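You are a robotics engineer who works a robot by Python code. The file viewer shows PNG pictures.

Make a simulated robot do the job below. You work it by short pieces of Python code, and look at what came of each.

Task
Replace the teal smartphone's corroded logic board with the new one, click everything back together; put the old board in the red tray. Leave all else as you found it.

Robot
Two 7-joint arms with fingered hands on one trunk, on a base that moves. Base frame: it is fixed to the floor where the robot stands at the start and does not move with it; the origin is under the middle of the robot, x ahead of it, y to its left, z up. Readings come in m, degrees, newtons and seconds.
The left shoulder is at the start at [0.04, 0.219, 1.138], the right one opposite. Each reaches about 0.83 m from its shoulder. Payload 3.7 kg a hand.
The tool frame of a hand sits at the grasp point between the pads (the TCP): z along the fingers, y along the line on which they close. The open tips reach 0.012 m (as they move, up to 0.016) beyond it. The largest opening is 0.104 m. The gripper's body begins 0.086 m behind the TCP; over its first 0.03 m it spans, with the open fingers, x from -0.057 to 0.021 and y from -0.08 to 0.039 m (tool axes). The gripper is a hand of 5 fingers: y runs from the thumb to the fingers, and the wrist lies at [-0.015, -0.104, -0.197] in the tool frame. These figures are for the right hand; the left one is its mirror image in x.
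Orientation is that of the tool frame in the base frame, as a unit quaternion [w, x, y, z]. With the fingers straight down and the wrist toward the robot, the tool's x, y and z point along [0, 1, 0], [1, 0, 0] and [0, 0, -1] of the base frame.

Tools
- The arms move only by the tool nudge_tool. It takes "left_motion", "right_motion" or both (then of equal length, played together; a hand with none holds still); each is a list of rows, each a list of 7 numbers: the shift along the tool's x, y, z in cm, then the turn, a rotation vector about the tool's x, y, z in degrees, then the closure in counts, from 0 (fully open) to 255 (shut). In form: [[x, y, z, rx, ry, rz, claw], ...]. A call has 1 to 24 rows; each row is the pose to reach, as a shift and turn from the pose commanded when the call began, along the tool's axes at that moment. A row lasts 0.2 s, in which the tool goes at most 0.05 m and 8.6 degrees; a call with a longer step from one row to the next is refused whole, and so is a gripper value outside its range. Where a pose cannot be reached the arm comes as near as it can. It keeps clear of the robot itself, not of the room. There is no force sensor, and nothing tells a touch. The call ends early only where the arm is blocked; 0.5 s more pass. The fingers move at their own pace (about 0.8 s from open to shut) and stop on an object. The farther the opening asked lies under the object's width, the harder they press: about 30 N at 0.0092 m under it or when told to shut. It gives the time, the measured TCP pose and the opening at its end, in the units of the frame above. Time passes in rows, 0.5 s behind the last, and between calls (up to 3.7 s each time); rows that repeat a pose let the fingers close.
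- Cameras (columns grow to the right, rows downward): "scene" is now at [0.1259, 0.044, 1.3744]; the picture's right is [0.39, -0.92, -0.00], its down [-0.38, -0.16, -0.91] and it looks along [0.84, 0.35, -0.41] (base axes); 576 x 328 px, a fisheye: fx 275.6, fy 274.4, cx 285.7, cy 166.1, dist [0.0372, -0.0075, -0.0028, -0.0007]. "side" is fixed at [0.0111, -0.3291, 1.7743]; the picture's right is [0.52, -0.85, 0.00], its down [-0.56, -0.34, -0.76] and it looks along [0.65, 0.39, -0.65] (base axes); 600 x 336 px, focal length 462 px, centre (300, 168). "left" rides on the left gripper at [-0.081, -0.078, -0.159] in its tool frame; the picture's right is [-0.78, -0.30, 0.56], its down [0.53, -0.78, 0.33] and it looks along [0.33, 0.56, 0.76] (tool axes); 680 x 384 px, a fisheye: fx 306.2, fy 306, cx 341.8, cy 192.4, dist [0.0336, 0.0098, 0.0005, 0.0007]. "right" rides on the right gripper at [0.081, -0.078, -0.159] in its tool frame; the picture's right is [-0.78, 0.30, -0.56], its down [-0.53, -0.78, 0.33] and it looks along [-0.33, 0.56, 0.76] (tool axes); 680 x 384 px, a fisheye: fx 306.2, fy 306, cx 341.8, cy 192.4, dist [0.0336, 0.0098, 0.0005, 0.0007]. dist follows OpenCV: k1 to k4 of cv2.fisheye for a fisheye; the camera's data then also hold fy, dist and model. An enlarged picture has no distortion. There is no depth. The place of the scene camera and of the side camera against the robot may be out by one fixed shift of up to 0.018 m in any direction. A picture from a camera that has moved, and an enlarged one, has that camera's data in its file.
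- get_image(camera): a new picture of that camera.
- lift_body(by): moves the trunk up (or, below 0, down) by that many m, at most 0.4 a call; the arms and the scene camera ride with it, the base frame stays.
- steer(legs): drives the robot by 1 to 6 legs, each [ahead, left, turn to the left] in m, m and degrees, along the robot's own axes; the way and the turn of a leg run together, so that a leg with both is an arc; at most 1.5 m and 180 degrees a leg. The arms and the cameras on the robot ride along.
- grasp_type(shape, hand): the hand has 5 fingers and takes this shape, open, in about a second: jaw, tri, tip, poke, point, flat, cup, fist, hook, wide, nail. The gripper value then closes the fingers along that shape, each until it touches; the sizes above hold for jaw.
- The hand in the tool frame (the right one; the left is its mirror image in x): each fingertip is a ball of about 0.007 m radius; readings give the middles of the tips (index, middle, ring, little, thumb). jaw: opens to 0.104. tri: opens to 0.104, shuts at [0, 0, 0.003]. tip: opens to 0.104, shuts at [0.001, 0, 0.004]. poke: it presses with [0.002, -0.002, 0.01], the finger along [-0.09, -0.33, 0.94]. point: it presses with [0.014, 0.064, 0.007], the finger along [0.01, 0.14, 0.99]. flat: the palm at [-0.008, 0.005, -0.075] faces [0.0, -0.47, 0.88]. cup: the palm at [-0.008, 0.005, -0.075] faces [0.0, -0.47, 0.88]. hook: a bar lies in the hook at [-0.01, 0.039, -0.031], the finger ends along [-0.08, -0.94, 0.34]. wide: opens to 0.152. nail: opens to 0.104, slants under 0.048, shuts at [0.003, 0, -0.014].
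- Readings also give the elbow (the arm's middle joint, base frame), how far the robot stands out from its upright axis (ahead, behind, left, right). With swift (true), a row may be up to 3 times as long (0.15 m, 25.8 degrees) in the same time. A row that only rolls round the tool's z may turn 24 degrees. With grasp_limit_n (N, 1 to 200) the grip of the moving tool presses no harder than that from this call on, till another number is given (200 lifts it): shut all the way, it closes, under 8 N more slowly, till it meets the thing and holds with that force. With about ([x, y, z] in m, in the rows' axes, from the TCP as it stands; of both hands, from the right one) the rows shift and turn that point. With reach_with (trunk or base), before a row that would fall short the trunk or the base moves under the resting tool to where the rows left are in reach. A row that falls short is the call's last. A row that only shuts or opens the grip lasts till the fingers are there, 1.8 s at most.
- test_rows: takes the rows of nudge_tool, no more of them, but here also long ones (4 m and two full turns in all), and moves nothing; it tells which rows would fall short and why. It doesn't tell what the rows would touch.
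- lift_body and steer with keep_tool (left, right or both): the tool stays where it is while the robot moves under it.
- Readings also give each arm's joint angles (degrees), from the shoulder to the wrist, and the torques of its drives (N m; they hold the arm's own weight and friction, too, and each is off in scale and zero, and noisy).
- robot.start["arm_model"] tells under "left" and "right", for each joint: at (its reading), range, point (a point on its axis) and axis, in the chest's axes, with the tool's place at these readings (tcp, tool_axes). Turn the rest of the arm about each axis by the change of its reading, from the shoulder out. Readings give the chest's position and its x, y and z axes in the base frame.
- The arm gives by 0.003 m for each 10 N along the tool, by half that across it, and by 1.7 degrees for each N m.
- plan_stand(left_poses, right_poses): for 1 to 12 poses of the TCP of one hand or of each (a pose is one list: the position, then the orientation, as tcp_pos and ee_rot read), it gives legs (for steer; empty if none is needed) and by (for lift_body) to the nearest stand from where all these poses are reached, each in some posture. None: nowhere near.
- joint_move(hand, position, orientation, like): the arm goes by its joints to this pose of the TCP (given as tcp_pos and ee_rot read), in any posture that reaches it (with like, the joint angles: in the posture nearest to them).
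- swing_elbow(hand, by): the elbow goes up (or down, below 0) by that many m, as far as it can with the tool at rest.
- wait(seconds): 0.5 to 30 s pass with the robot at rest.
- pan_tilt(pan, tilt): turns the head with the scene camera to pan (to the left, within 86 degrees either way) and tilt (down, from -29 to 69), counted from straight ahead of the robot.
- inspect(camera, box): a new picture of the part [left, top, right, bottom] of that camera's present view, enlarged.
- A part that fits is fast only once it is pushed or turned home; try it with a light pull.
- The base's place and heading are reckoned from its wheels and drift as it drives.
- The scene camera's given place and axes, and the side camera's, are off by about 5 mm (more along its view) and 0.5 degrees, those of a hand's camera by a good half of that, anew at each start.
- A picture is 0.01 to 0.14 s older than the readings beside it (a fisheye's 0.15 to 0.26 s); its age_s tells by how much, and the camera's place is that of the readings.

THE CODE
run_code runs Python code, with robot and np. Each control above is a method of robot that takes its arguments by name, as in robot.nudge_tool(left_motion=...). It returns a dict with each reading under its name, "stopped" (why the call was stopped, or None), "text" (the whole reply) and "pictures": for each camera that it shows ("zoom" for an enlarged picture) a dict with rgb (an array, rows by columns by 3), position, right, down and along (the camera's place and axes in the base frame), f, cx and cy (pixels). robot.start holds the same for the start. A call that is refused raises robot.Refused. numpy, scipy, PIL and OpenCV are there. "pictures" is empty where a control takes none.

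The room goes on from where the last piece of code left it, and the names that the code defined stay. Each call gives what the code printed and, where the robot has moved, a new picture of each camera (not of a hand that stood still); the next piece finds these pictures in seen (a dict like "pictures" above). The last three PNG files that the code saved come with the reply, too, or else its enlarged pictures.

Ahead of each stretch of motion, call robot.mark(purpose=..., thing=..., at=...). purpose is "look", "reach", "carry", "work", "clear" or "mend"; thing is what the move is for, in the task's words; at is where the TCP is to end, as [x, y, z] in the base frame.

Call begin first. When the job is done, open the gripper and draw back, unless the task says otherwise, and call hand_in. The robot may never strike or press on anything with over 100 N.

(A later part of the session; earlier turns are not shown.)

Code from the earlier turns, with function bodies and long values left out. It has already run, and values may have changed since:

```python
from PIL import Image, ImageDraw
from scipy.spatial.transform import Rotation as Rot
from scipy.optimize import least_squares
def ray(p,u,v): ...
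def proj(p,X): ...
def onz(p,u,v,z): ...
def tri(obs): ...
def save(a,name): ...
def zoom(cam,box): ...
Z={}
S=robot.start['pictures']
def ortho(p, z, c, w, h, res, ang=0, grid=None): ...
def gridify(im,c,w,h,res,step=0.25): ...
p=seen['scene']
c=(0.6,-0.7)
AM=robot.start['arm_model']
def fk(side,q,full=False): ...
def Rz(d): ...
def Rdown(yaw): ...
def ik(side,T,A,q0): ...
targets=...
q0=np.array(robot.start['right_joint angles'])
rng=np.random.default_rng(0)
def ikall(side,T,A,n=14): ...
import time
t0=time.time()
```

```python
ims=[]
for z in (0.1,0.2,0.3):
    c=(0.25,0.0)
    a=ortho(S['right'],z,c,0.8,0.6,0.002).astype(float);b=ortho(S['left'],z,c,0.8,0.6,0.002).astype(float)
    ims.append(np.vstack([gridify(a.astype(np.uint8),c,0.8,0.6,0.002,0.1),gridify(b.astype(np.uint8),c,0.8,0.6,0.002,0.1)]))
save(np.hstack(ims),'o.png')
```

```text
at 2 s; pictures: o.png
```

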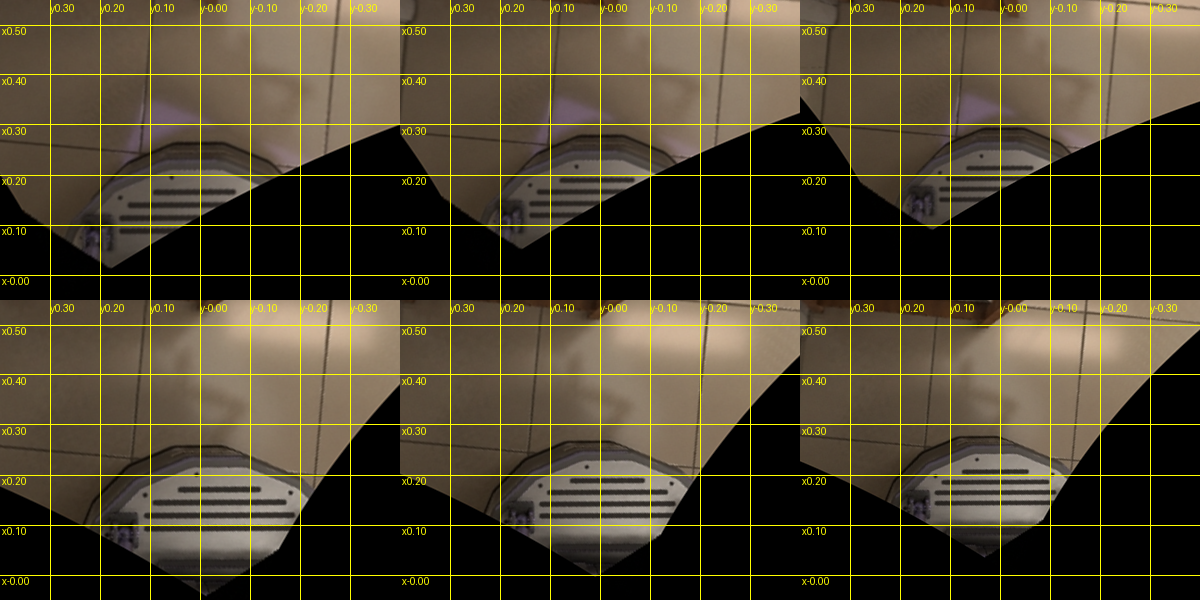

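```python
q0=np.array([63,8,-78,78,84,-62,-38.])
for (bx,by,h,cz) in [(0.80,-0.42,95,1.137),(0.80,-0.42,105,1.137),(0.82,-0.425,105,1.18)]:
    print('stand',bx,by,h,cz)
    for yaw in (185,95):
      for k,t in targets.items():
        T=Rz(-h)@(np.array(t)-[bx,by,cz]); A=Rz(-h)@Rdown(yaw)
        q,e,m=ik('right',T,A,q0)
        el=Rz(h)@fk('right',q,True)[2][3]+[bx,by,cz]
        print(' ',yaw,k,np.round(q),'err %.1f margin %.0f'%(e,m),el)
```

```text
stand 0.8 -0.42 95 1.137
  185 phone [ 56.  60. -60.  83. 110. -78. -76.] err 0.0 margin 37 [ 1.2684 -0.1914  1.0504]
  185 phonetop [ 65.  49. -64.  63. 109. -83. -82.] err 0.0 margin 32 [ 1.2225 -0.138   1.0506]
  185 tray [  67.   64.  -68.   51.  117.  -95. -104.] err 0.0 margin 20 [ 1.2772 -0.1908  1.0839]
  185 newb [ 55.  52. -66. 109.  93. -64. -43.] err 0.0 margin 35 [ 1.2367 -0.1662  1.0221]
  185 back [ 70.   7. -69.  52.  93. -68. -55.] err 0.0 margin 30 [ 1.0113 -0.0621  1.0353]
  185 brk [ 69.   2. -80.  75.  81. -58. -23.] err 0.0 margin 25 [ 0.9815 -0.0677  1.025 ]
  185 cam [ 63.  21. -77. 101.  76. -61. -17.] err 0.0 margin 43 [ 1.0876 -0.0825  1.0066]
  185 flex [ 66.  28. -65.  64.  98. -74. -63.] err 0.0 margin 41 [ 1.1242 -0.0843  1.03  ]
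  185 hi [ 71.  59. -66.  94. 112. -78. -59.] err 0.0 margin 37 [ 1.2625 -0.1691  1.0883]
  95 phone [ 47.  71. -61. 119.  44. -61.  54.] err 0.0 margin 25 [ 1.301  -0.2443  1.0638]
  95 phonetop [ 55.  62. -64. 105.  48. -61.  46.] err 0.0 margin 39 [ 1.2746 -0.2007  1.0508]
  95 tray [ 23.  88. -36. 101.  75. -42.  18.] err 0.0 margin 43 [ 1.3288 -0.3116  1.1224]
  95 newb [ 66.  47. -89. 132.  29. -86.  87.] err 0.0 margin 12 [ 1.2139 -0.1338  1.042 ]
  95 back [ 74.   8. -88.  80.  39. -77.  77.] err 0.0 margin 31 [ 1.0146 -0.0569  1.052 ]
  95 brk [ 76. -10. -96.  84.  40. -89.  97.] err 0.0 margin 13 [ 0.9143 -0.0712  1.0627]
  95 cam [  83.    5. -105.  111.   43.  -91.  111.] err 0.0 margin 24 [ 0.9948 -0.0486  1.0957]
  95 flex [ 69.  34. -81.  98.  39. -73.  68.] err 0.0 margin 42 [ 1.1523 -0.0924  1.0423]
  95 hi [ 79.  66. -80. 127.  54. -75.  64.] err 0.0 margin 17 [ 1.2822 -0.1919  1.1125]
stand 0.8 -0.42 105 1.137
  185 phone [ 30.  74. -35.  92. 112. -75. -75.] err 0.0 margin 40 [ 1.2774 -0.1872  1.0603]
  185 phonetop [ 51.  65. -52.  74. 111. -80. -80.] err 0.0 margin 35 [ 1.2407 -0.1334  1.0541]
  185 tray [  40.   80.  -44.   61.  121.  -92. -104.] err 0.0 margin 23 [ 1.2868 -0.1918  1.0929]
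  185 newb [ 42.  66. -56. 117.  92. -59. -40.] err 0.0 margin 27 [ 1.2474 -0.1502  1.0379]
  185 back [ 65.  24. -66.  68.  90. -66. -46.] err 0.0 margin 47 [ 1.039  -0.0328  1.0217]
  185 brk [ 66.  15. -76.  86.  75. -59. -15.] err 0.0 margin 38 [ 0.99   -0.0338  1.0143]
  185 cam [ 60.  33. -74. 110.  72. -60. -10.] err 0.0 margin 34 [ 1.093  -0.0518  1.0058]
  185 flex [ 60.  44. -61.  77.  99. -71. -58.] err 0.0 margin 44 [ 1.1491 -0.0668  1.0278]
  185 hi [ 57.  75. -53. 103. 114. -76. -58.] err 0.0 margin 39 [ 1.2721 -0.1636  1.0955]
  95 phone [ 21.  89. -42. 126.  42. -53.  65.] err 0.0 margin 18 [ 1.303  -0.2242  1.124 ]
  95 phonetop [ 39.  78. -53. 113.  47. -56.  53.] err 0.0 margin 31 [ 1.2834 -0.1885  1.0826]
  95 tray [ 37. 107. -66. 106.  82. -24.  22.] err 0.0 margin 38 [ 1.3106 -0.2837  1.2023]
  95 newb [ 58.  59. -85. 140.  26. -89.  92.] err 0.0 margin 4 [ 1.2139 -0.1084  1.0442]
  95 back [ 75.  22. -89.  91.  39. -80.  85.] err 0.0 margin 35 [ 1.0226 -0.0187  1.0606]
  95 brk [  81.    0. -101.   92.   45.  -90.  107.] err 0.0 margin 23 [ 0.9028 -0.0288  1.0874]
  95 cam [  86.   13. -108.  118.   45.  -93.  120.] err 0.0 margin 22 [ 0.974  -0.0109  1.1118]
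  95 flex [ 66.  48. -80. 107.  38. -75.  74.] err 0.0 margin 37 [ 1.1631 -0.0666  1.0501]
  95 hi [ 66.  81. -67. 134.  54. -75.  66.] err 0.0 margin 10 [ 1.2862 -0.1848  1.1178]
stand 0.82 -0.425 105 1.18
  185 phone [ 29.  68. -37.  89. 107. -72. -76.] err 0.0 margin 43 [ 1.2831 -0.1831  1.0756]
  185 phonetop [ 47.  59. -50.  71. 107. -77. -81.] err 0.0 margin 38 [ 1.2433 -0.1312  1.0706]
  185 tray [  32.   75.  -37.   61.  117.  -88. -104.] err 0.0 margin 27 [ 1.2985 -0.1915  1.1088]
  185 newb [ 39.  60. -57. 113.  87. -57. -41.] err 0.0 margin 31 [ 1.2477 -0.1482  1.0517]
  185 back [ 62.  18. -65.  60.  87. -64. -51.] err 0.0 margin 41 [ 1.0289 -0.0442  1.0447]
  185 brk [ 61.  10. -76.  78.  73. -56. -20.] err 0.0 margin 33 [ 0.9864 -0.0516  1.0342]
  185 cam [ 54.  29. -73. 103.  68. -59. -14.] err 0.0 margin 41 [ 1.0915 -0.0673  1.0179]
  185 flex [ 56.  39. -59.  71.  95. -69. -61.] err 0.0 margin 46 [ 1.1438 -0.0705  1.0457]
  185 hi [ 51.  71. -51. 102. 109. -72. -58.] err 0.0 margin 42 [ 1.281  -0.1588  1.1148]
  95 phone [ 22.  80. -47. 123.  33. -55.  67.] err 0.0 margin 21 [ 1.3119 -0.2143  1.1217]
  95 phonetop [ 36.  72. -53. 109.  40. -56.  56.] err 0.0 margin 35 [ 1.2885 -0.1807  1.0942]
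  95 tray [ 21. 103. -57. 105.  64. -19.  41.] err 0.0 margin 39 [ 1.3271 -0.2587  1.2338]
  95 newb [ 47.  53. -79. 133.  18. -89.  89.] err 0.0 margin 11 [ 1.2144 -0.1206  1.0403]
  95 back [ 67.  17. -84.  83.  31. -78.  81.] err 0.0 margin 37 [ 1.0191 -0.0374  1.0599]
  95 brk [ 70.  -3. -95.  83.  34. -90. 100.] err 0.0 margin 20 [ 0.9111 -0.0548  1.0706]
  95 cam [  74.   12. -104.  110.   35.  -95.  114.] err 0.0 margin 20 [ 0.9878 -0.0283  1.0915]
  95 flex [ 59.  42. -76. 101.  31. -74.  73.] err 0.0 margin 41 [ 1.16   -0.0734  1.0561]
  95 hi [ 60.  76. -69. 132.  44. -74.  71.] err 0.0 margin 12 [ 1.293  -0.1701  1.1388]
at 2 s; pictures: none, as the robot has not moved
```

```python
def leg(p0,p1):
    th=np.radians(p1[2]-p0[2]); d=(Rz(-p0[2])@np.r_[np.array(p1[:2])-p0[:2],0])[:2]
    if abs(th)<1e-6: return [d[0],d[1],0.0]
    V=np.array([[np.sin(th),-(1-np.cos(th))],[1-np.cos(th),np.sin(th)]])/th
    v=np.linalg.solve(V,d); return [float(v[0]),float(v[1]),float(np.degrees(th))]
def arc(p0,l,n=20):
    out=[]
    for s in np.linspace(1e-4,1,n):
        th=np.radians(l[2])*s+1e-9
        V=np.array([[np.sin(th),-(1-np.cos(th))],[1-np.cos(th),np.sin(th)]])/th
        d=Rz(p0[2])[:2,:2]@(V@np.array(l[:2])*s); out.append([p0[0]+d[0],p0[1]+d[1],p0[2]+np.degrees(th)])
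    return np.array(out)
def deskdist(x,y):
    a=np.radians(-5.3); u=(x-0.531)*np.cos(a)+(y+0.043)*np.sin(a); v=-(x-0.531)*np.sin(a)+(y+0.043)*np.cos(a)
    return np.hypot(np.maximum(-u,0),np.maximum(-v,0))
P0=[-0.0012,0.0004,-0.2];P1=[0.33,-0.47,35];P2=[0.80,-0.43,95]
l1=leg(P0,P1);l2=leg(P1,P2);print(l1,l2)
A=np.vstack([arc(P0,l1),arc(P1,l2)]);print(deskdist(A[:,0],A[:,1]))
robot.mark(purpose='reach',thing='teal smartphone',at=[0.884,0.074,0.9845])
r=robot.steer(legs=[l1])
print(r['stopped'],r['robot x, y, heading'],r['stands out'])
```

```text
[0.1781642985737086, -0.5566295225601018, 35.2] [0.24596879193794455, -0.4283665563997051, 59.99999999999999]
[0.5339 0.5226 0.512  0.502  0.4928 0.4844 0.4768 0.4702 0.4645 0.4599 0.4562 0.4537 0.4522 0.4518 0.4525 0.4543 0.4571 0.4611 0.466  0.4719 0.4719 0.4719
 0.4719 0.4718 0.4718 0.4718 0.4717 0.4714 0.4696 0.4664 0.4618 0.4559 0.4485 0.4397 0.4297 0.4183 0.4057 0.3918 0.3767 0.3605]
stopped in leg 1: the robot was blocked (the scanner: something stands in the base's way); the commanded pose is now the measured one [0.0362, -0.0979, 6.1] [0.572, 0.359, 0.505, 0.472]
at 7 s; pictures: scene, right, left, side
```

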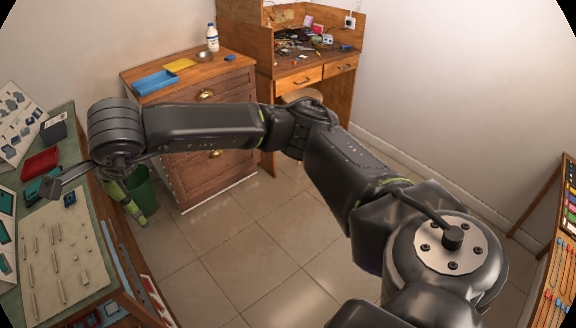

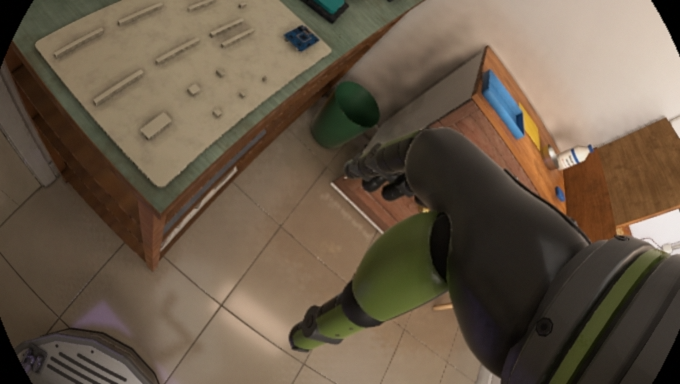

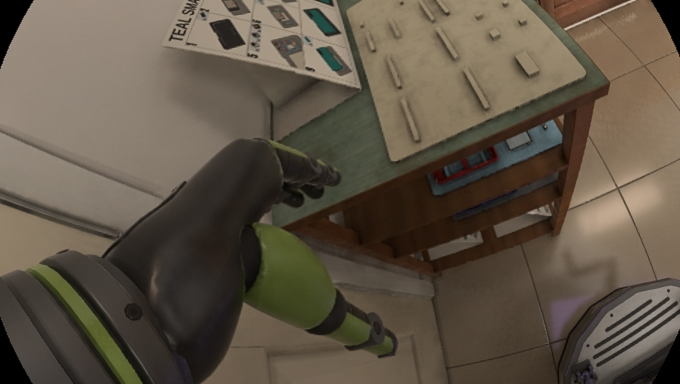

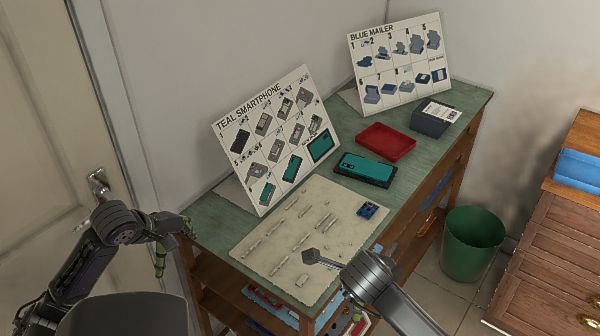

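```python
p_a=p; p_b=seen['scene']
print('rack top',tri([(p_a,531,126),(p_b,564,152)]),'foot',onz(p_b,507,235,0))
robot.mark(purpose='look',thing='floor beside the base',at=r['right_tcp_pos'])
r=robot.pan_tilt(pan=-86,tilt=62)
```

```text
rack top (array([-0.4304, -1.8854,  0.6857]), [6.6, 6.6]) foot [-0.4237 -1.7859  0.    ]
at 9 s; pictures: scene, side
```

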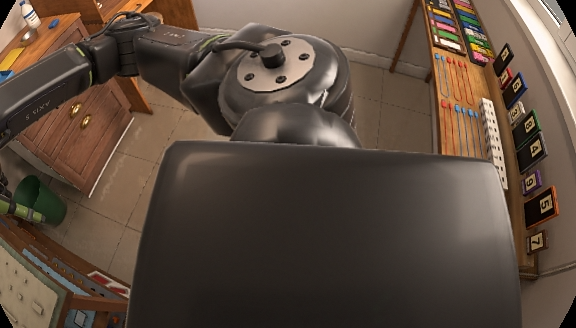

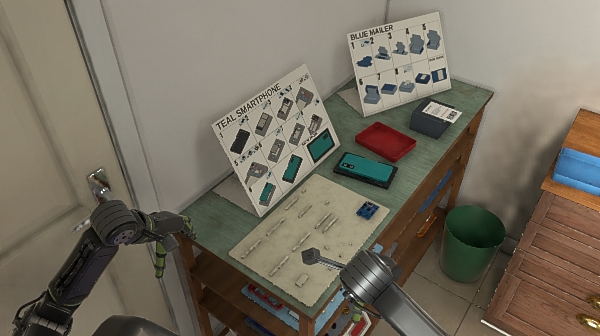

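```python
p_c=seen['scene']
for uv in [(424,20),(432,80),(441,150),(537,278),(520,275),(510,190)]:
    print(uv,onz(p_c,*uv,0.686))
for uv in [(531,126),(520,230),(503,325)]:
    print(uv,onz(p_a,*uv,0.686))
c=(0.0,-0.7)
save(np.hstack([gridify(ortho(p_c,z,c,2.8,2.4,0.004),c,2.8,2.4,0.004) for z in (0.686,0)]),'o.png')
print(r['robot x, y, heading'],r['stands out'])
```

```text
(424, 20) [-0.3693 -1.3753  0.686 ]
(432, 80) [-0.3252 -0.9355  0.686 ]
(441, 150) [-0.3122 -0.6308  0.686 ]
(537, 278) [-0.6454 -0.2642  0.686 ]
(520, 275) [-0.568 -0.274  0.686]
(510, 190) [-0.5637 -0.5362  0.686 ]
(531, 126) [-0.4239 -1.866   0.686 ]
(520, 230) [-0.323  -0.8923  0.686 ]
(503, 325) [-0.3154 -0.5076  0.686 ]
[0.0362, -0.0979, 6.1] [0.572, 0.359, 0.505, 0.472]
at 9 s; pictures: o.png
```

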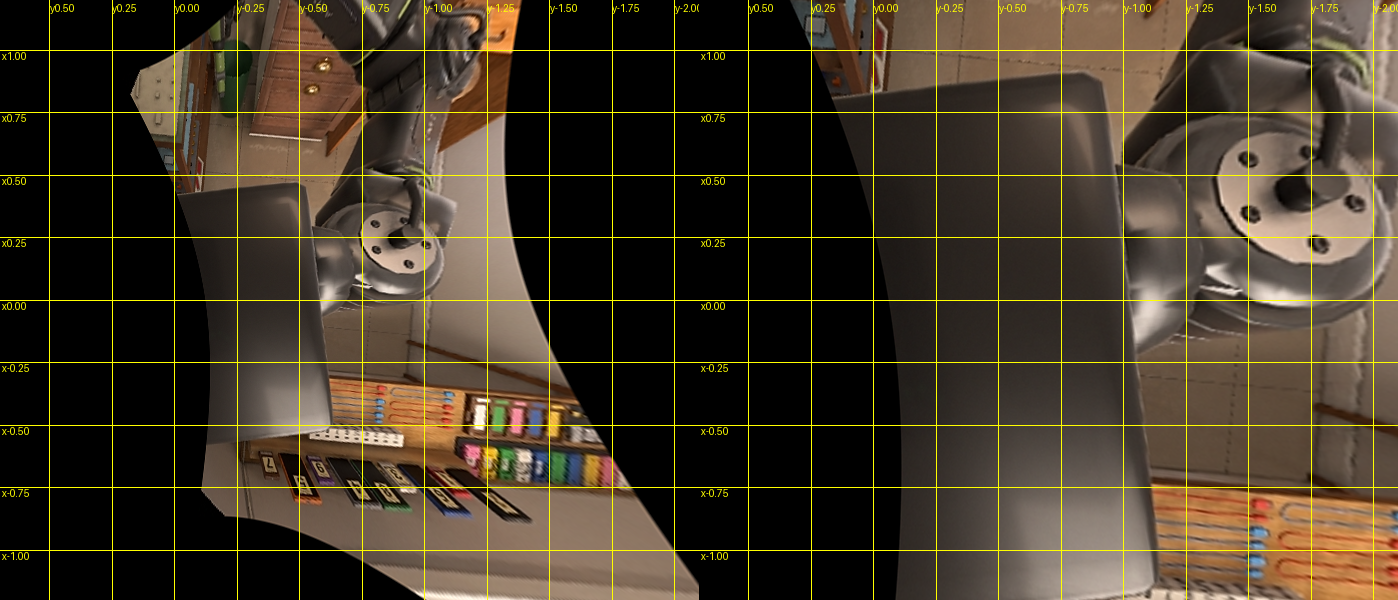

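```python
P0=list(r['robot x, y, heading']);Pa=[0.17,-0.17,6.1];Pb=[0.37,-0.49,22];P2=[0.80,-0.44,95]
L=[leg(P0,Pa),leg(Pa,Pb),leg(Pb,P2)]
A=np.vstack([arc(P0,L[0],6),arc(Pa,L[1],8),arc(Pb,L[2],10)]);print(L,deskdist(A[:,0],A[:,1]))
robot.mark(purpose='reach',thing='teal smartphone',at=[0.884,0.064,0.9845])
robot.pan_tilt(pan=-22,tilt=50)
r=robot.steer(legs=L)
print(r['stopped'],r['robot x, y, heading'],r['stands out'])
```

```text
[[np.float64(0.12538077738168035), np.float64(-0.08590989851679207), 0.0], [0.11670503182587903, -0.3601351427742152, 15.9], [0.28628063850912705, -0.3646808363630037, 73.0]] [0.4978 0.4731 0.4491 0.426  0.4038 0.3827 0.3827 0.381  0.3849 0.3941 0.4082 0.4269 0.4493 0.4751 0.4751 0.4832 0.4895 0.4929 0.4895 0.4788 0.4612 0.4369
 0.4064 0.3705]
None [0.7896, -0.4238, 96.5] [0.573, 0.359, 0.505, 0.472]
at 17 s; pictures: scene, right, left, side
```

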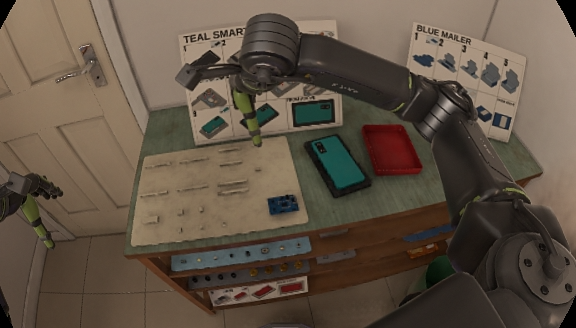

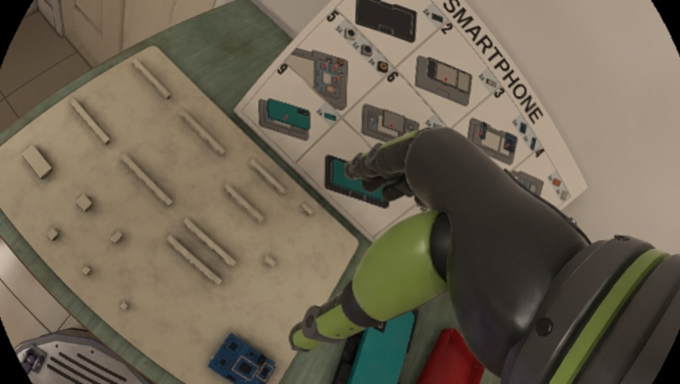

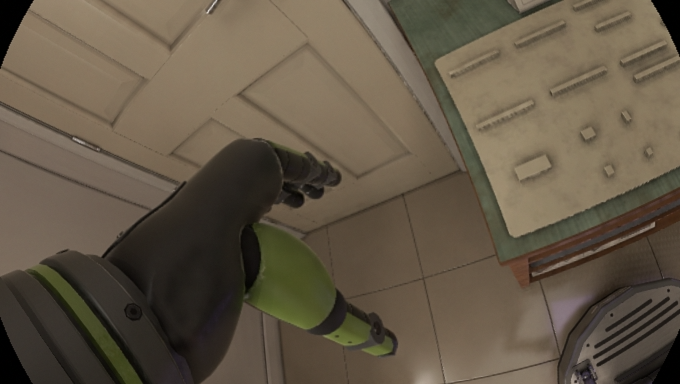

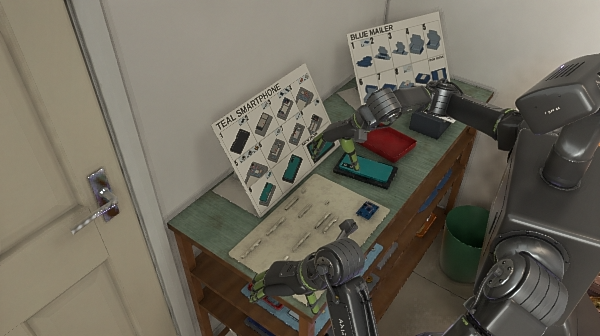

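```python
print(r['text'])
V1=dict(seen)
Z['c1']=zoom('right',[280,10,400,115])
Z['c2']=zoom('right',[455,95,575,205])
Z['c3']=zoom('right',[350,40,480,150])
```

```text
time_s: 17.3
left_tcp_pos: [0.4525, -0.0299, 0.9633]
left_ee_rot: [0.0, -0.059, 0.998, -0.001]
left_gripper_width: 0.1033
left_shape: jaw
left_fingertips: [[-0.0063, 0.058, 0.0031], [0.0116, 0.0591, 0.0046], [0.0287, 0.0603, 0.0004], [0.0425, 0.0563, -0.0197], [-0.0007, -0.0596, 0.0021]]
left_joint angles: [30.2, 41.3, -3.7, 129.1, 43.6, -110.3, 29.0]
left_joint torques: [13.15, 6.75, 3.61, 1.88, -0.31, 0.89, -0.02]
left_elbow: [0.346, -0.2979, 0.9397]
right_tcp_pos: [0.8587, 0.0824, 0.9844]
right_ee_rot: [0.001, -0.058, 0.998, -0.001]
right_gripper_width: 0.1037
right_shape: jaw
right_fingertips: [[0.0055, 0.058, 0.0022], [-0.0112, 0.0589, 0.0039], [-0.0283, 0.0597, -0.0001], [-0.0428, 0.0572, -0.0196], [-0.0002, -0.0592, 0.0013]]
right_joint angles: [74.7, 37.7, -62.3, 115.2, -129.4, 97.8, -115.5]
right_joint torques: [11.39, 1.23, 6.49, 1.5, -0.74, -0.42, -0.01]
right_elbow: [1.1513, -0.0869, 1.0779]
trunk travel left (down, up): [-0.375, 0.097]
robot x, y, heading: [0.7896, -0.4238, 96.5]
stands out: [0.573, 0.359, 0.505, 0.472]
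chest position: [0.7893, -0.4211, 1.137]
chest axes: [[-0.1157, 0.9933, -0.002], [-0.9933, -0.1157, -0.0003], [-0.0005, 0.002, 1.0]]
head pan, tilt: [-22.0, 49.9]
cut short: leg 3
at 17 s; pictures: 024_zoom.png, 025_zoom.png, 026_zoom.png
```

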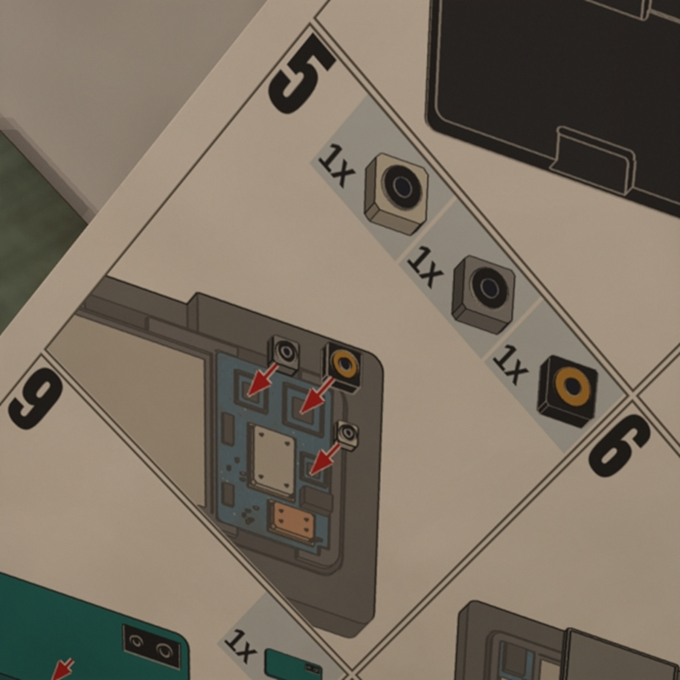

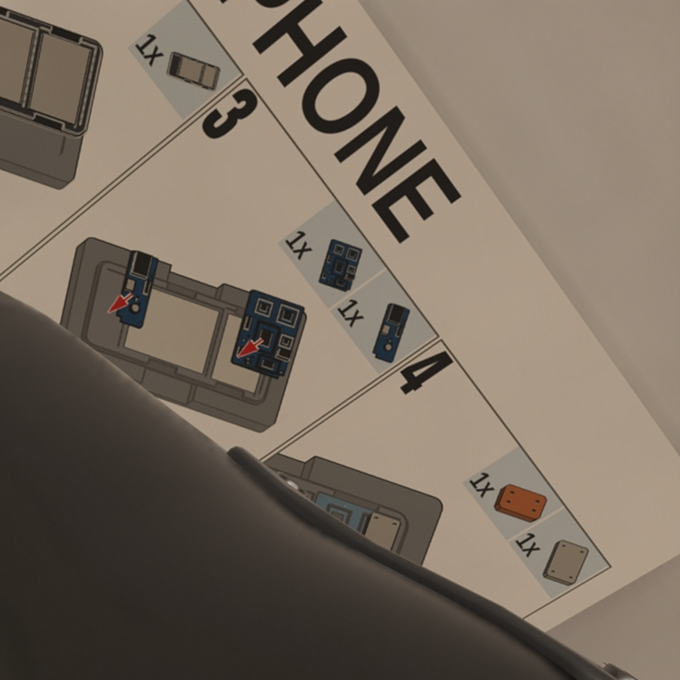

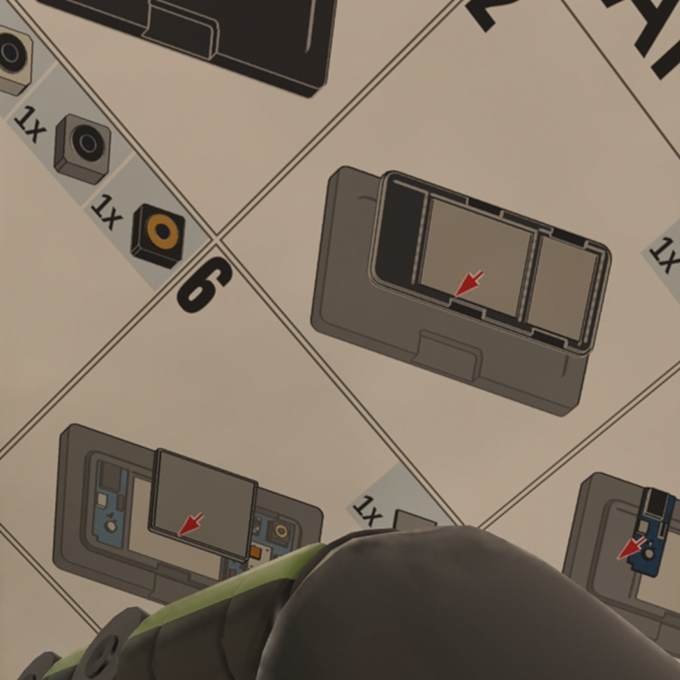

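```python
Z['p1']=zoom('scene',[292,122,382,204])
Z['m1']=zoom('scene',[135,140,235,240])
Z['m2']=zoom('scene',[210,135,310,235])
```

```text
at 17 s; pictures: 027_zoom.png, 028_zoom.png, 029_zoom.png
```

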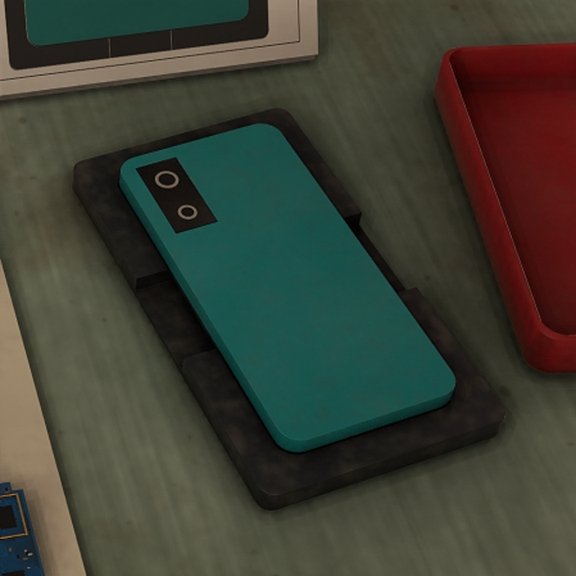

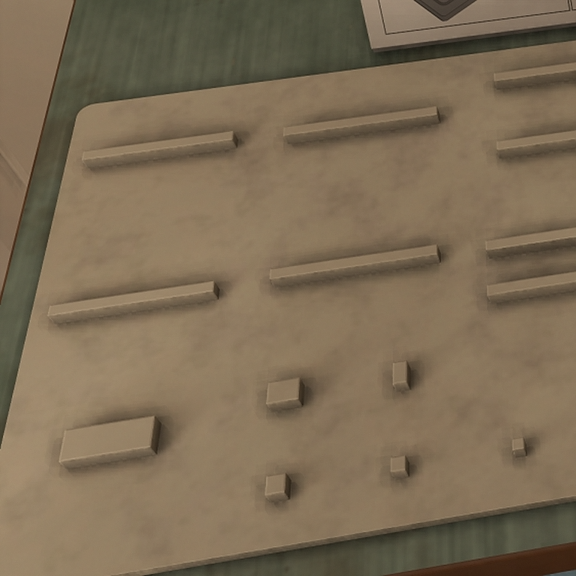

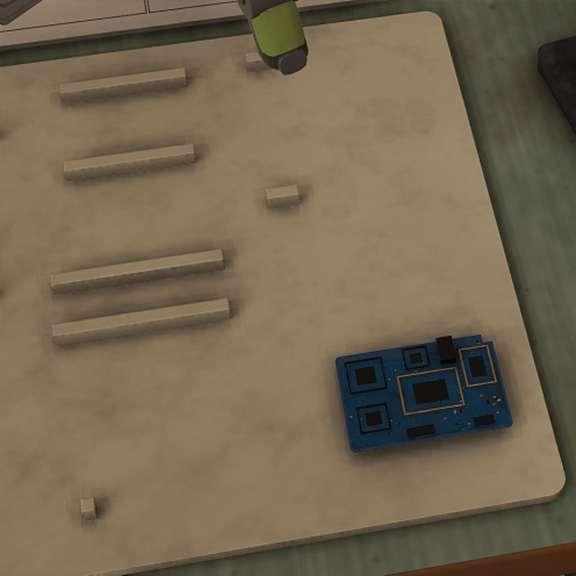

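```python
Z['m3']=zoom('right',[10,120,210,320])
Z['m4']=zoom('right',[160,210,330,380])
Z['m5']=zoom('left',[500,50,680,230])
```

```text
at 17 s; pictures: 030_zoom.png, 031_zoom.png, 032_zoom.png
```

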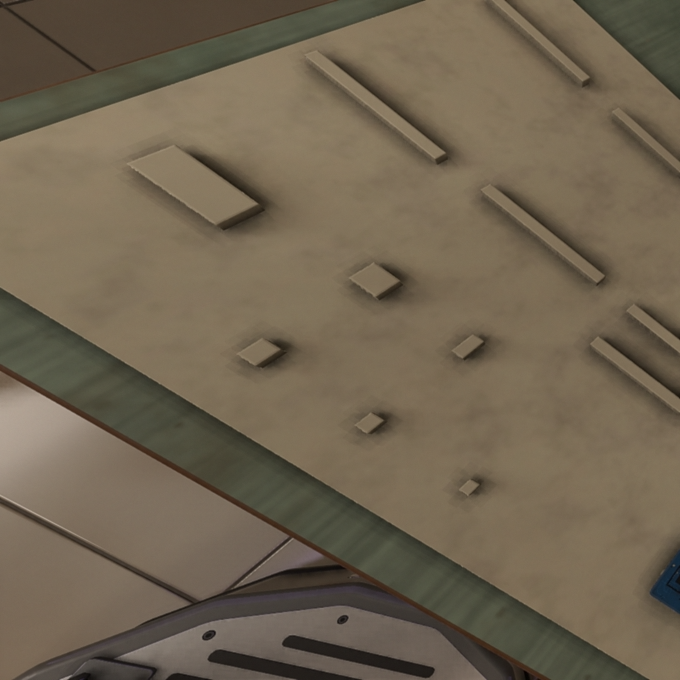

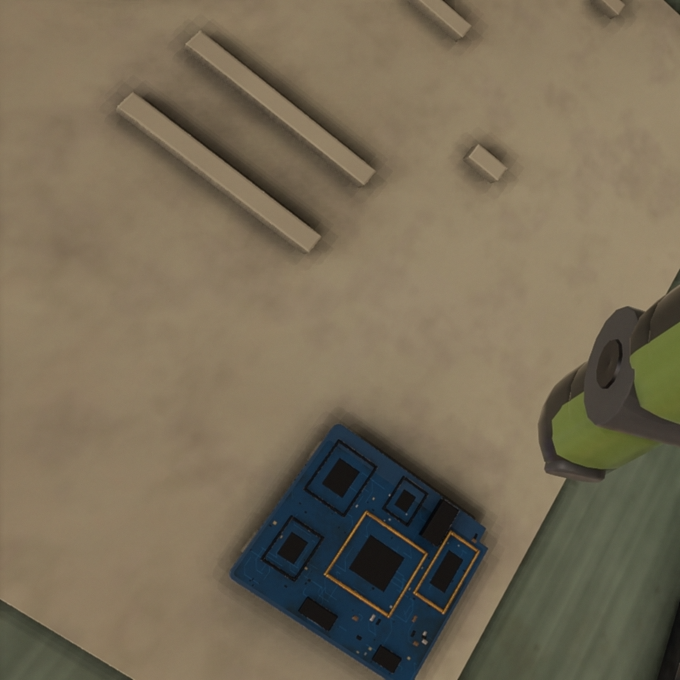

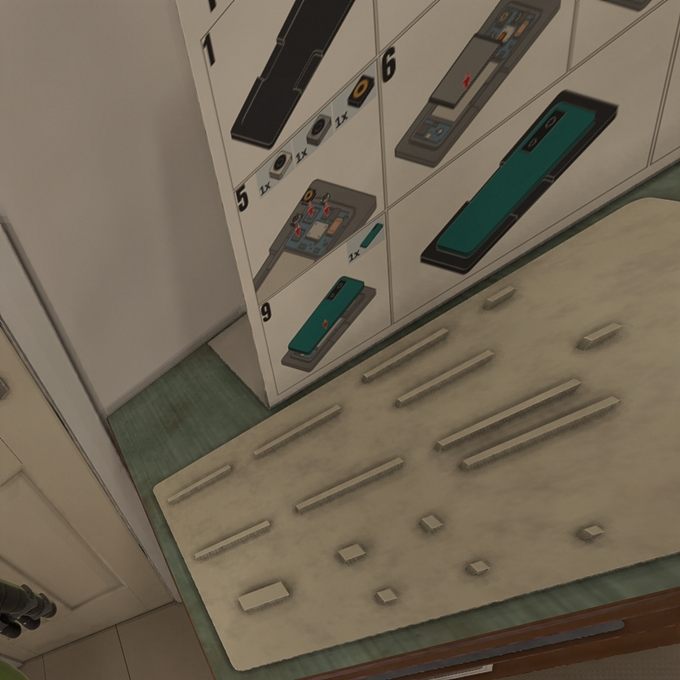

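```python
OB={
'brk':[('m1',108,436),('m3',195,185),('m5',263,594)],
'shield':[('m1',284,390),('m3',374,278),('m5',352,550)],
'copper':[('m1',400,371),('m3',467,346),('m5',431,521)],
'cam1':[('m1',276,484),('m3',260,351),('m5',386,594)],
'cam2':[('m1',399,463),('m3',370,422),('m5',478,566)],
'cam3':[('m1',518,444),('m2',87,505),('m3',469,487),('m5',592,530)],
'flex1':[('m2',282,192),('m4',486,162),('m5',600,332)],
'r3a':[('m2',52,331),('m1',487,290),('m3',594,342),('m4',125,100),('m5',462,460)],
'r3b':[('m2',228,304),('m4',314,243),('m5',617,399)],
'chip':[('m2',431,391),('m4',377,562)],
}
for k,o in OB.items():
    oo=[(Z[a],u,v) for a,u,v in o]
    X,e=tri(oo); hands=[x for x,(a,_,_) in zip(oo,o) if a in('m3','m4','m5')]
    print(k,X,e, tri(hands) if len(hands)>1 else '')
```

```text
brk [0.5988 0.0251 0.823 ] [4.4, 3.7, 3.3] (array([0.6009, 0.0262, 0.8208]), [2.5, 2.5])
shield [0.6693 0.0292 0.8224] [4.0, 3.9, 3.1] (array([0.6715, 0.0303, 0.8204]), [2.7, 2.7])
copper [0.7177 0.0252 0.8214] [3.8, 3.8, 2.9] (array([0.7204, 0.0263, 0.8177]), [2.3, 2.3])
cam1 [ 0.6652 -0.0144  0.8207] [4.1, 3.8, 2.8] (array([ 0.6675, -0.0136,  0.8182]), [2.3, 2.3])
cam2 [ 0.714  -0.0185  0.8203] [3.8, 3.8, 2.9] (array([ 0.7166, -0.0179,  0.8167]), [2.4, 2.4])
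cam3 [ 0.7615 -0.023   0.8216] [2.6, 2.9, 5.3, 2.6] (array([ 0.7661, -0.0221,  0.8162]), [2.0, 2.0])
flex1 [0.8613 0.1038 0.822 ] [3.5, 4.4, 3.2] (array([0.8672, 0.1071, 0.8151]), [2.3, 2.3])
r3a [0.7588 0.0593 0.8209] [4.5, 4.1, 3.9, 3.8, 2.1] (array([0.7623, 0.0609, 0.8177]), [0.4, 1.1, 1.4])
r3b [0.8286 0.052  0.8216] [3.8, 4.8, 3.9] (array([0.8338, 0.0539, 0.815 ]), [3.0, 3.0])
chip [ 0.8966 -0.0083  0.8226] [3.5, 3.5]
at 17 s; pictures: none, as the robot has not moved
```

```python
def og(p,z,c,w,h,res,ang=0,step=0.01,col=(255,255,0)):
    im=Image.fromarray(ortho(p,z,c,w,h,res,ang)); d=ImageDraw.Draw(im); W,H=im.size
    n=int(w/2/step)
    for i in range(-n,n+1):
        u=W/2+i*step/res; d.line([u,0,u,6],fill=col); d.line([u,H-6,u,H],fill=col); d.text((u+2,7),'%d'%round(i*step*1000),fill=col)
    m=int(h/2/step)
    for j in range(-m,m+1):
        v=H/2-j*step/res; d.line([0,v,6,v],fill=col); d.line([W-6,v,W,v],fill=col); d.text((8,v-5),'%d'%round(j*step*1000),fill=col)
        for i in range(-n,n+1):
            u=W/2+i*step/res; d.point([(u,v),(u+1,v),(u,v+1),(u-1,v),(u,v-1)],fill=col)
    return np.array(im)
Z['p2']=zoom('side',[325,135,405,205])
Z['p3']=zoom('right',[330,290,430,384])
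print(tri([(Z['p1'],166,179),(Z['p1'],166,179),(Z['p3'],360,245)]))
print(onz(Z['p1'],288,283,0.828))
save(np.hstack([og(Z['p1'],0.828,(1.066,0.062),0.14,0.22,0.00025,95),og(Z['p2'],0.828,(1.066,0.062),0.14,0.22,0.00025,95),og(Z['p3'],0.828,(1.066,0.062),0.14,0.22,0.00025,95)]),'o.png')
```

```text
(array([1.0067, 0.0977, 0.871 ]), [1.8, 1.8, 3.6])
[1.0502 0.0679 0.828 ]
at 17 s; pictures: o.png
```

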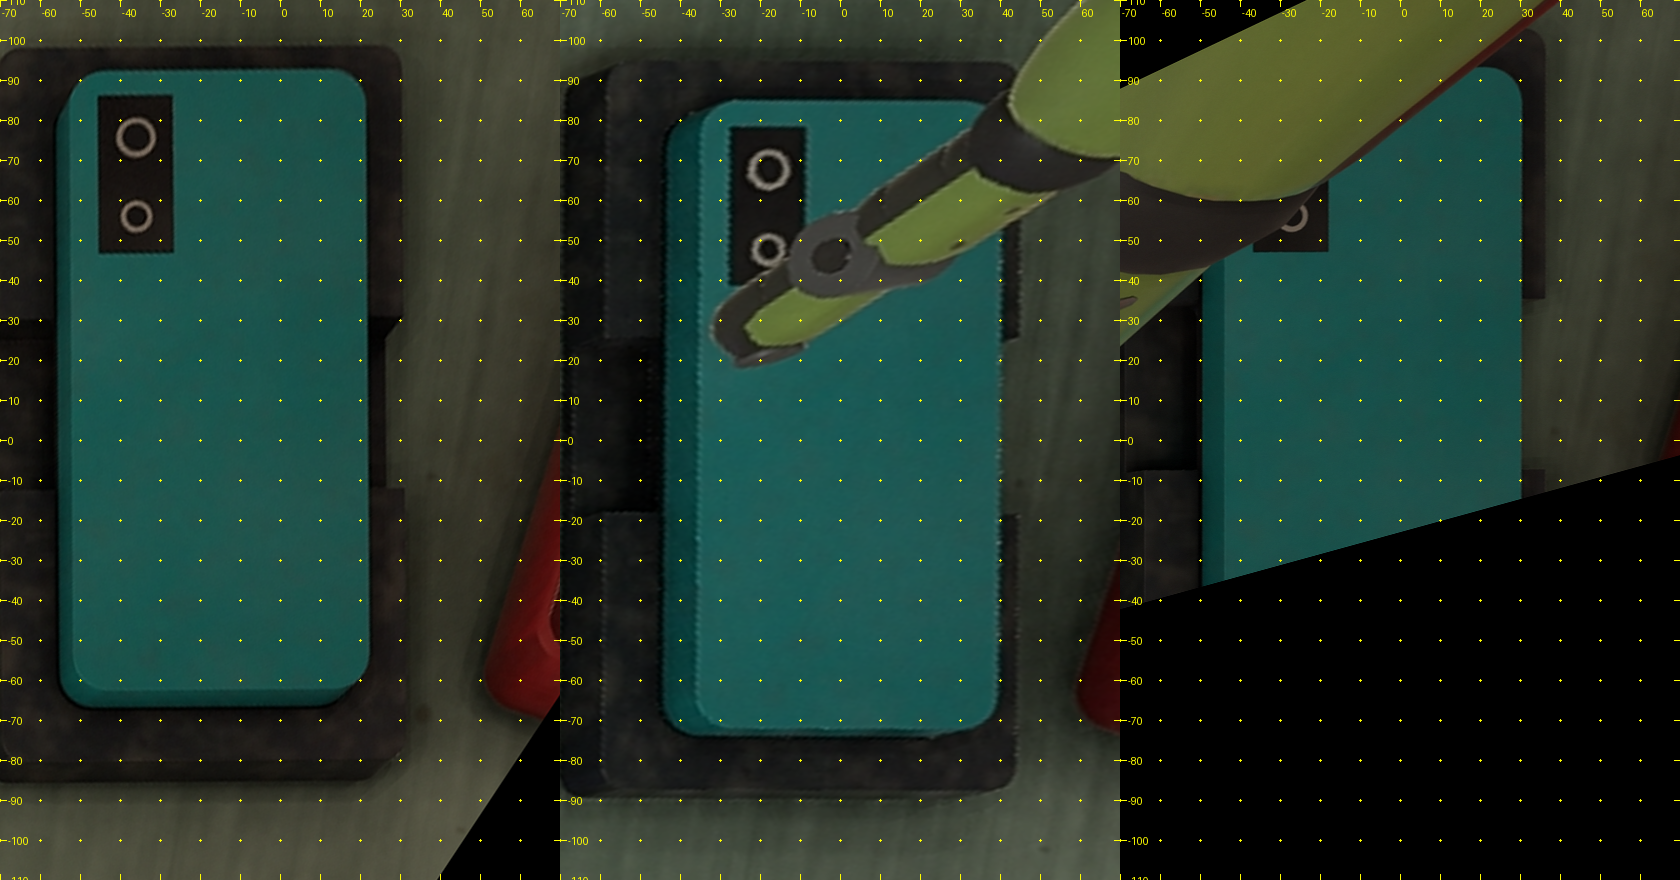

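```python
def chest(r): return np.array(r['chest position']),np.array(r['chest axes']).T
def quat(A):
    x,y,z,w=Rot.from_matrix(A).as_quat(); return [float(w),float(x),float(y),float(z)]
def mat(q): return Rot.from_quat([q[1],q[2],q[3],q[0]]).as_matrix()
def ikb(r,T,A,q0,side='right'):
    c,C=chest(r); return ik(side,C.T@(np.array(T)-c),C.T@A,np.array(q0,float))
def fkb(r,q,side='right'):
    c,C=chest(r); T,A,P=fk(side,q,True); return C@T+c,C@A,P@C.T+c
print(fkb(r,r['right_joint angles'])[0], r['right_tcp_pos'])
# card plane from right & scene
print('card', tri([(V1['right'],235,108),(V1['scene'],193,145)]),tri([(V1['right'],373,240),(V1['scene'],343,129)]),tri([(V1['right'],586,186),(V1['scene'],336,21)]))
qs=np.array(r['right_joint angles'])
for T in [(1.055,0.07,0.93),(1.04,0.03,0.95)]:
    q1,e,m=ikb(r,T,Rdown(185.3),[56,60,-60,83,110,-78,-76]); print(q1,e,m)
    for s in np.linspace(0,1,11):
        t,a,P=fkb(r,qs+(q1-qs)*s); cam=t+a@np.array([0.081,-0.078,-0.159])
        print(' %.1f'%s,t,'idx',t+a@[0,0.07,0.01],'th',t+a@[0,-0.07,0.01],'cam',cam)
```

```text
[0.8594 0.0831 0.986 ] [0.8587, 0.0824, 0.9844]
card (array([0.7047, 0.2683, 0.7855]), [6.3, 6.3]) (array([1.2025, 0.4192, 0.5532]), [60.1, 60.1]) (array([1.128 , 0.3394, 1.0726]), [0.7, 0.7])
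[ 72.0212  64.3531 -66.468   84.6196 116.409  -83.6157 -70.4451] 0.00023691585979578676 31.38430708936515
 0.0 [0.8594 0.0831 0.986 ] idx [0.8513 0.1526 0.9761] th [0.8675 0.0136 0.9759] cam [ 0.788  -0.0039  1.1449]
 0.1 [0.7946 0.0303 0.9846] idx [0.7723 0.0921 0.9586] th [ 0.81   -0.0383  0.9931] cam [ 0.798  -0.0016  1.1767]
 0.2 [ 0.7451 -0.0065  1.041 ] idx [0.7112 0.0449 1.0062] th [ 0.7658 -0.0694  1.066 ] cam [0.8279 0.0279 1.2139]
 0.3 [0.7287 0.0074 1.1325] idx [0.6862 0.0498 1.0951] th [ 0.7545 -0.046   1.171 ] cam [0.8787 0.0801 1.2332]
 0.4 [0.7579 0.0788 1.2136] idx [0.7099 0.1154 1.1768] th [0.7899 0.0378 1.2615] cam [0.9442 0.1354 1.2186]
 0.5 [0.8302 0.1809 1.241 ] idx [0.7792 0.2139 1.2049] th [0.8701 0.1537 1.2927] cam [1.0113 0.1699 1.1703]
 0.6 [0.9244 0.2676 1.1972] idx [0.8714 0.2969 1.1607] th [0.9736 0.2536 1.2461] cam [1.0652 0.1682 1.1064]
 0.7 [1.0089 0.2991 1.1007] idx [0.9533 0.3225 1.0638] th [1.0672 0.2954 1.1405] cam [1.0971 0.1321 1.0532]
 0.8 [1.058  0.2623 0.996 ] idx [0.9979 0.2768 0.9615] th [1.1237 0.2651 1.022 ] cam [1.1104 0.0782 1.0318]
 0.9 [1.0667 0.1745 0.9304] idx [1.0011 0.1783 0.9044] th [1.1366 0.1802 0.9394] cam [1.119  0.028  1.0477]
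 1.0 [1.055 0.07  0.93 ] idx [0.9853 0.0635 0.92  ] th [1.1247 0.0765 0.92  ] cam [ 1.1402 -0.0034  1.089 ]
[ 71.3749  69.7389 -64.4453  96.7132 117.5373 -81.6488 -63.435 ] 0.00020908143763009282 33.35124336129982
 0.0 [0.8594 0.0831 0.986 ] idx [0.8513 0.1526 0.9761] th [0.8675 0.0136 0.9759] cam [ 0.788  -0.0039  1.1449]
 0.1 [0.7962 0.0254 0.9858] idx [0.7739 0.0872 0.9598] th [ 0.8115 -0.0431  0.9943] cam [ 0.7997 -0.0065  1.1779]
 0.2 [ 0.7486 -0.0188  1.0427] idx [0.7145 0.0321 1.0073] th [ 0.7696 -0.0813  1.0682] cam [0.8302 0.0175 1.2157]
 0.3 [ 0.7327 -0.0144  1.1351] idx [0.6894 0.0261 1.0966] th [ 0.7597 -0.0664  1.1747] cam [0.8796 0.0643 1.2359]
 0.4 [0.7588 0.0474 1.2189] idx [0.7087 0.0803 1.1813] th [0.7931 0.0095 1.2677] cam [0.9414 0.1152 1.2225]
 0.5 [0.8237 0.1431 1.2512] idx [0.7691 0.1709 1.2158] th [0.8671 0.1206 1.3023] cam [1.0034 0.1466 1.1761]
 0.6 [0.9085 0.2286 1.2134] idx [0.8509 0.2525 1.18  ] th [0.9615 0.2196 1.2594] cam [1.0526 0.1428 1.1145]
 0.7 [0.9855 0.263  1.122 ] idx [0.9253 0.2824 1.0903] th [1.047  0.2633 1.1568] cam [1.0821 0.1042 1.0639]
 0.8 [1.0323 0.2293 1.0196] idx [0.969  0.2421 0.9907] th [1.0997 0.2342 1.0402] cam [1.0951 0.0467 1.0451]
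 0.9 [1.0447 0.1406 0.9531] idx [0.9777 0.1444 0.9307] th [1.1149 0.1468 0.9586] cam [ 1.1044 -0.008   1.064 ]
 1.0 [1.04 0.03 0.95] idx [0.9703 0.0235 0.94  ] th [1.1097 0.0365 0.94  ] cam [ 1.1252 -0.0434  1.109 ]
at 17 s; pictures: none, as the robot has not moved
```

```python
c0=onz(V1['scene'],193,145,0.815);c1=onz(V1['scene'],343,129,0.815);c2=np.array([1.128,0.3394,1.0726]);print(c0,c1)
nrm=np.cross(c1-c0,c2-c1);nrm/=np.linalg.norm(nrm);print(nrm)
def swing(qs,q1):
    ts=[];cl=[];zz=[]
    for s in np.linspace(0,1,31):
        t,a,P=fkb(r,qs+(q1-qs)*s);ts.append(t)
        pts=np.array([t+a@v for v in ([0,0.07,0.01],[0,-0.07,0.01],[-0.058,0.07,0],[0.081,-0.078,-0.159])])
        cl.append(((pts-c0)@nrm).min());zz.append(pts[:,2].min())
    ts=np.array(ts);d=ts[-1]-ts[0];u=np.clip((ts-ts[0])@d/(d@d),0,1);dev=np.linalg.norm(ts-ts[0]-u[:,None]*d,axis=1).max()
    return round(dev,3),round(min(cl),3),round(min(zz),3)
for T in [(1.0,-0.03,0.97),(0.97,-0.05,1.0),(0.95,-0.02,0.97),(1.02,-0.06,0.97)]:
  for yaw in (185.3,140):
    q1,e,m=ikb(r,T,Rdown(yaw),[56,60,-60,83,110,-78,-76]); print(T,yaw,np.round(q1),round(m),swing(qs,q1))
```

```text
[0.7044 0.2381 0.815 ] [1.1166 0.189  0.815 ]
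[-0.102  -0.8571  0.505 ]
(1.0, -0.03, 0.97) 185.3 [ 69.  74. -60. 114. 117. -77. -51.] 30 (np.float64(0.283), np.float64(0.133), np.float64(0.946))
(1.0, -0.03, 0.97) 140 [ 59.  84. -50. 132.  91. -61.   4.] 12 (np.float64(0.268), np.float64(0.133), np.float64(0.942))
(0.97, -0.05, 1.0) 185.3 [ 76.  72. -62. 119. 118. -77. -42.] 25 (np.float64(0.308), np.float64(0.133), np.float64(0.951))
(0.97, -0.05, 1.0) 140 [ 76.  81. -60. 136.  92. -66.  13.] 8 (np.float64(0.3), np.float64(0.133), np.float64(0.952))
(0.95, -0.02, 0.97) 185.3 [ 74.  66. -64. 114. 113. -75. -43.] 30 (np.float64(0.295), np.float64(0.133), np.float64(0.947))
(0.95, -0.02, 0.97) 140 [ 73.  74. -65. 132.  84. -64.  15.] 12 (np.float64(0.286), np.float64(0.133), np.float64(0.946))
(1.02, -0.06, 0.97) 185.3 [ 61.  81. -52. 119. 120. -77. -53.] 25 (np.float64(0.277), np.float64(0.133), np.float64(0.945))
(1.02, -0.06, 0.97) 140 [ 45.  95. -40. 136.  97. -54.  -1.] 8 (np.float64(0.251), np.float64(0.133), np.float64(0.935))
at 17 s; pictures: none, as the robot has not moved
```

```python
T=(1.01,-0.02,0.97)
q1,e,m=ikb(r,T,Rdown(185.3),[56,60,-60,83,110,-78,-76]); print(np.round(q1),swing(qs,q1))
robot.mark(purpose='reach',thing='back cover of the teal smartphone',at=list(T))
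try:
    r=robot.joint_move(hand='right',position=list(T),orientation=quat(Rdown(185.3)),like=[float(x) for x in q1])
    print(r['text'])
except robot.Refused as e: print('refused',e)
```

```text
[ 70.  74. -61. 111. 118. -79. -54.] (np.float64(0.281), np.float64(0.123), np.float64(0.946))
time_s: 23.9
left_tcp_pos: [0.4526, -0.0298, 0.9643]
left_ee_rot: [0.0, -0.059, 0.998, -0.001]
left_gripper_width: 0.1033
left_shape: jaw
left_fingertips: [[-0.0063, 0.058, 0.0031], [0.0116, 0.0591, 0.0046], [0.0287, 0.0603, 0.0004], [0.0425, 0.0563, -0.0197], [-0.0007, -0.0596, 0.0021]]
left_joint angles: [30.4, 41.3, -3.8, 129.0, 43.6, -110.3, 29.0]
left_joint torques: [12.44, 7.88, 3.39, 1.65, -0.29, 0.95, 0.02]
left_elbow: [0.3451, -0.2968, 0.9438]
right_tcp_pos: [1.0099, -0.0211, 0.9692]
right_ee_rot: [0.001, 0.739, -0.674, 0.0]
right_gripper_width: 0.1035
right_shape: jaw
right_fingertips: [[0.0055, 0.058, 0.0022], [-0.0112, 0.0589, 0.0039], [-0.0283, 0.0597, -0.0001], [-0.0428, 0.0572, -0.0196], [-0.0002, -0.0592, 0.0013]]
right_joint angles: [66.1, 73.2, -55.9, 110.7, 117.0, -80.0, -52.7]
right_joint torques: [7.79, 5.25, 6.73, 0.78, 0.49, 0.42, 0.02]
right_elbow: [1.2866, -0.2244, 1.1037]
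trunk travel left (down, up): [-0.375, 0.097]
robot x, y, heading: [0.7896, -0.4238, 96.5]
stands out: [0.508, 0.36, 0.504, 0.59]
chest position: [0.7922, -0.4224, 1.1364]
chest axes: [[-0.1157, 0.9933, -0.0011], [-0.9933, -0.1157, 0.0004], [0.0002, 0.0012, 1.0]]
head pan, tilt: [-22.0, 49.9]
at 24 s; pictures: scene, right, side
```

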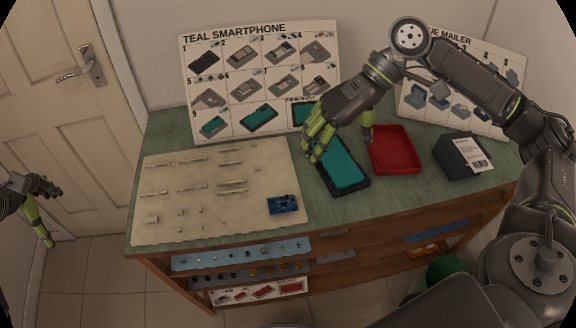

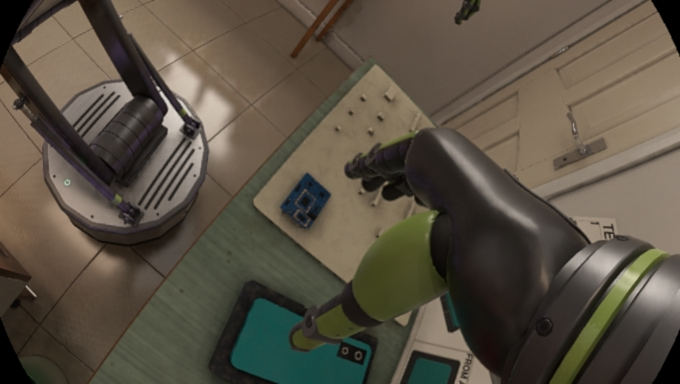

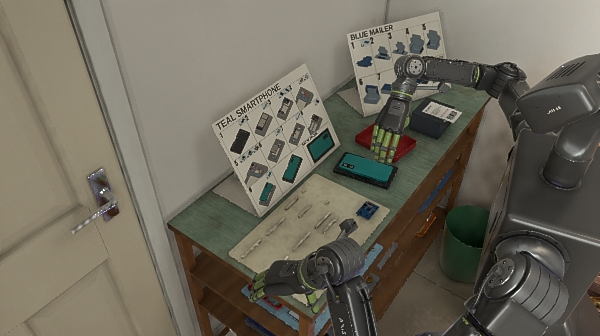

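```python
V2=dict(seen); R2=r
Z['c4']=zoom('scene',[262,36,340,110])
Z['n1']=zoom('right',[250,145,363,258])
Z['n2']=zoom('right',[315,65,428,178])
```

```text
at 24 s; pictures: 037_zoom.png, 038_zoom.png, 039_zoom.png
```

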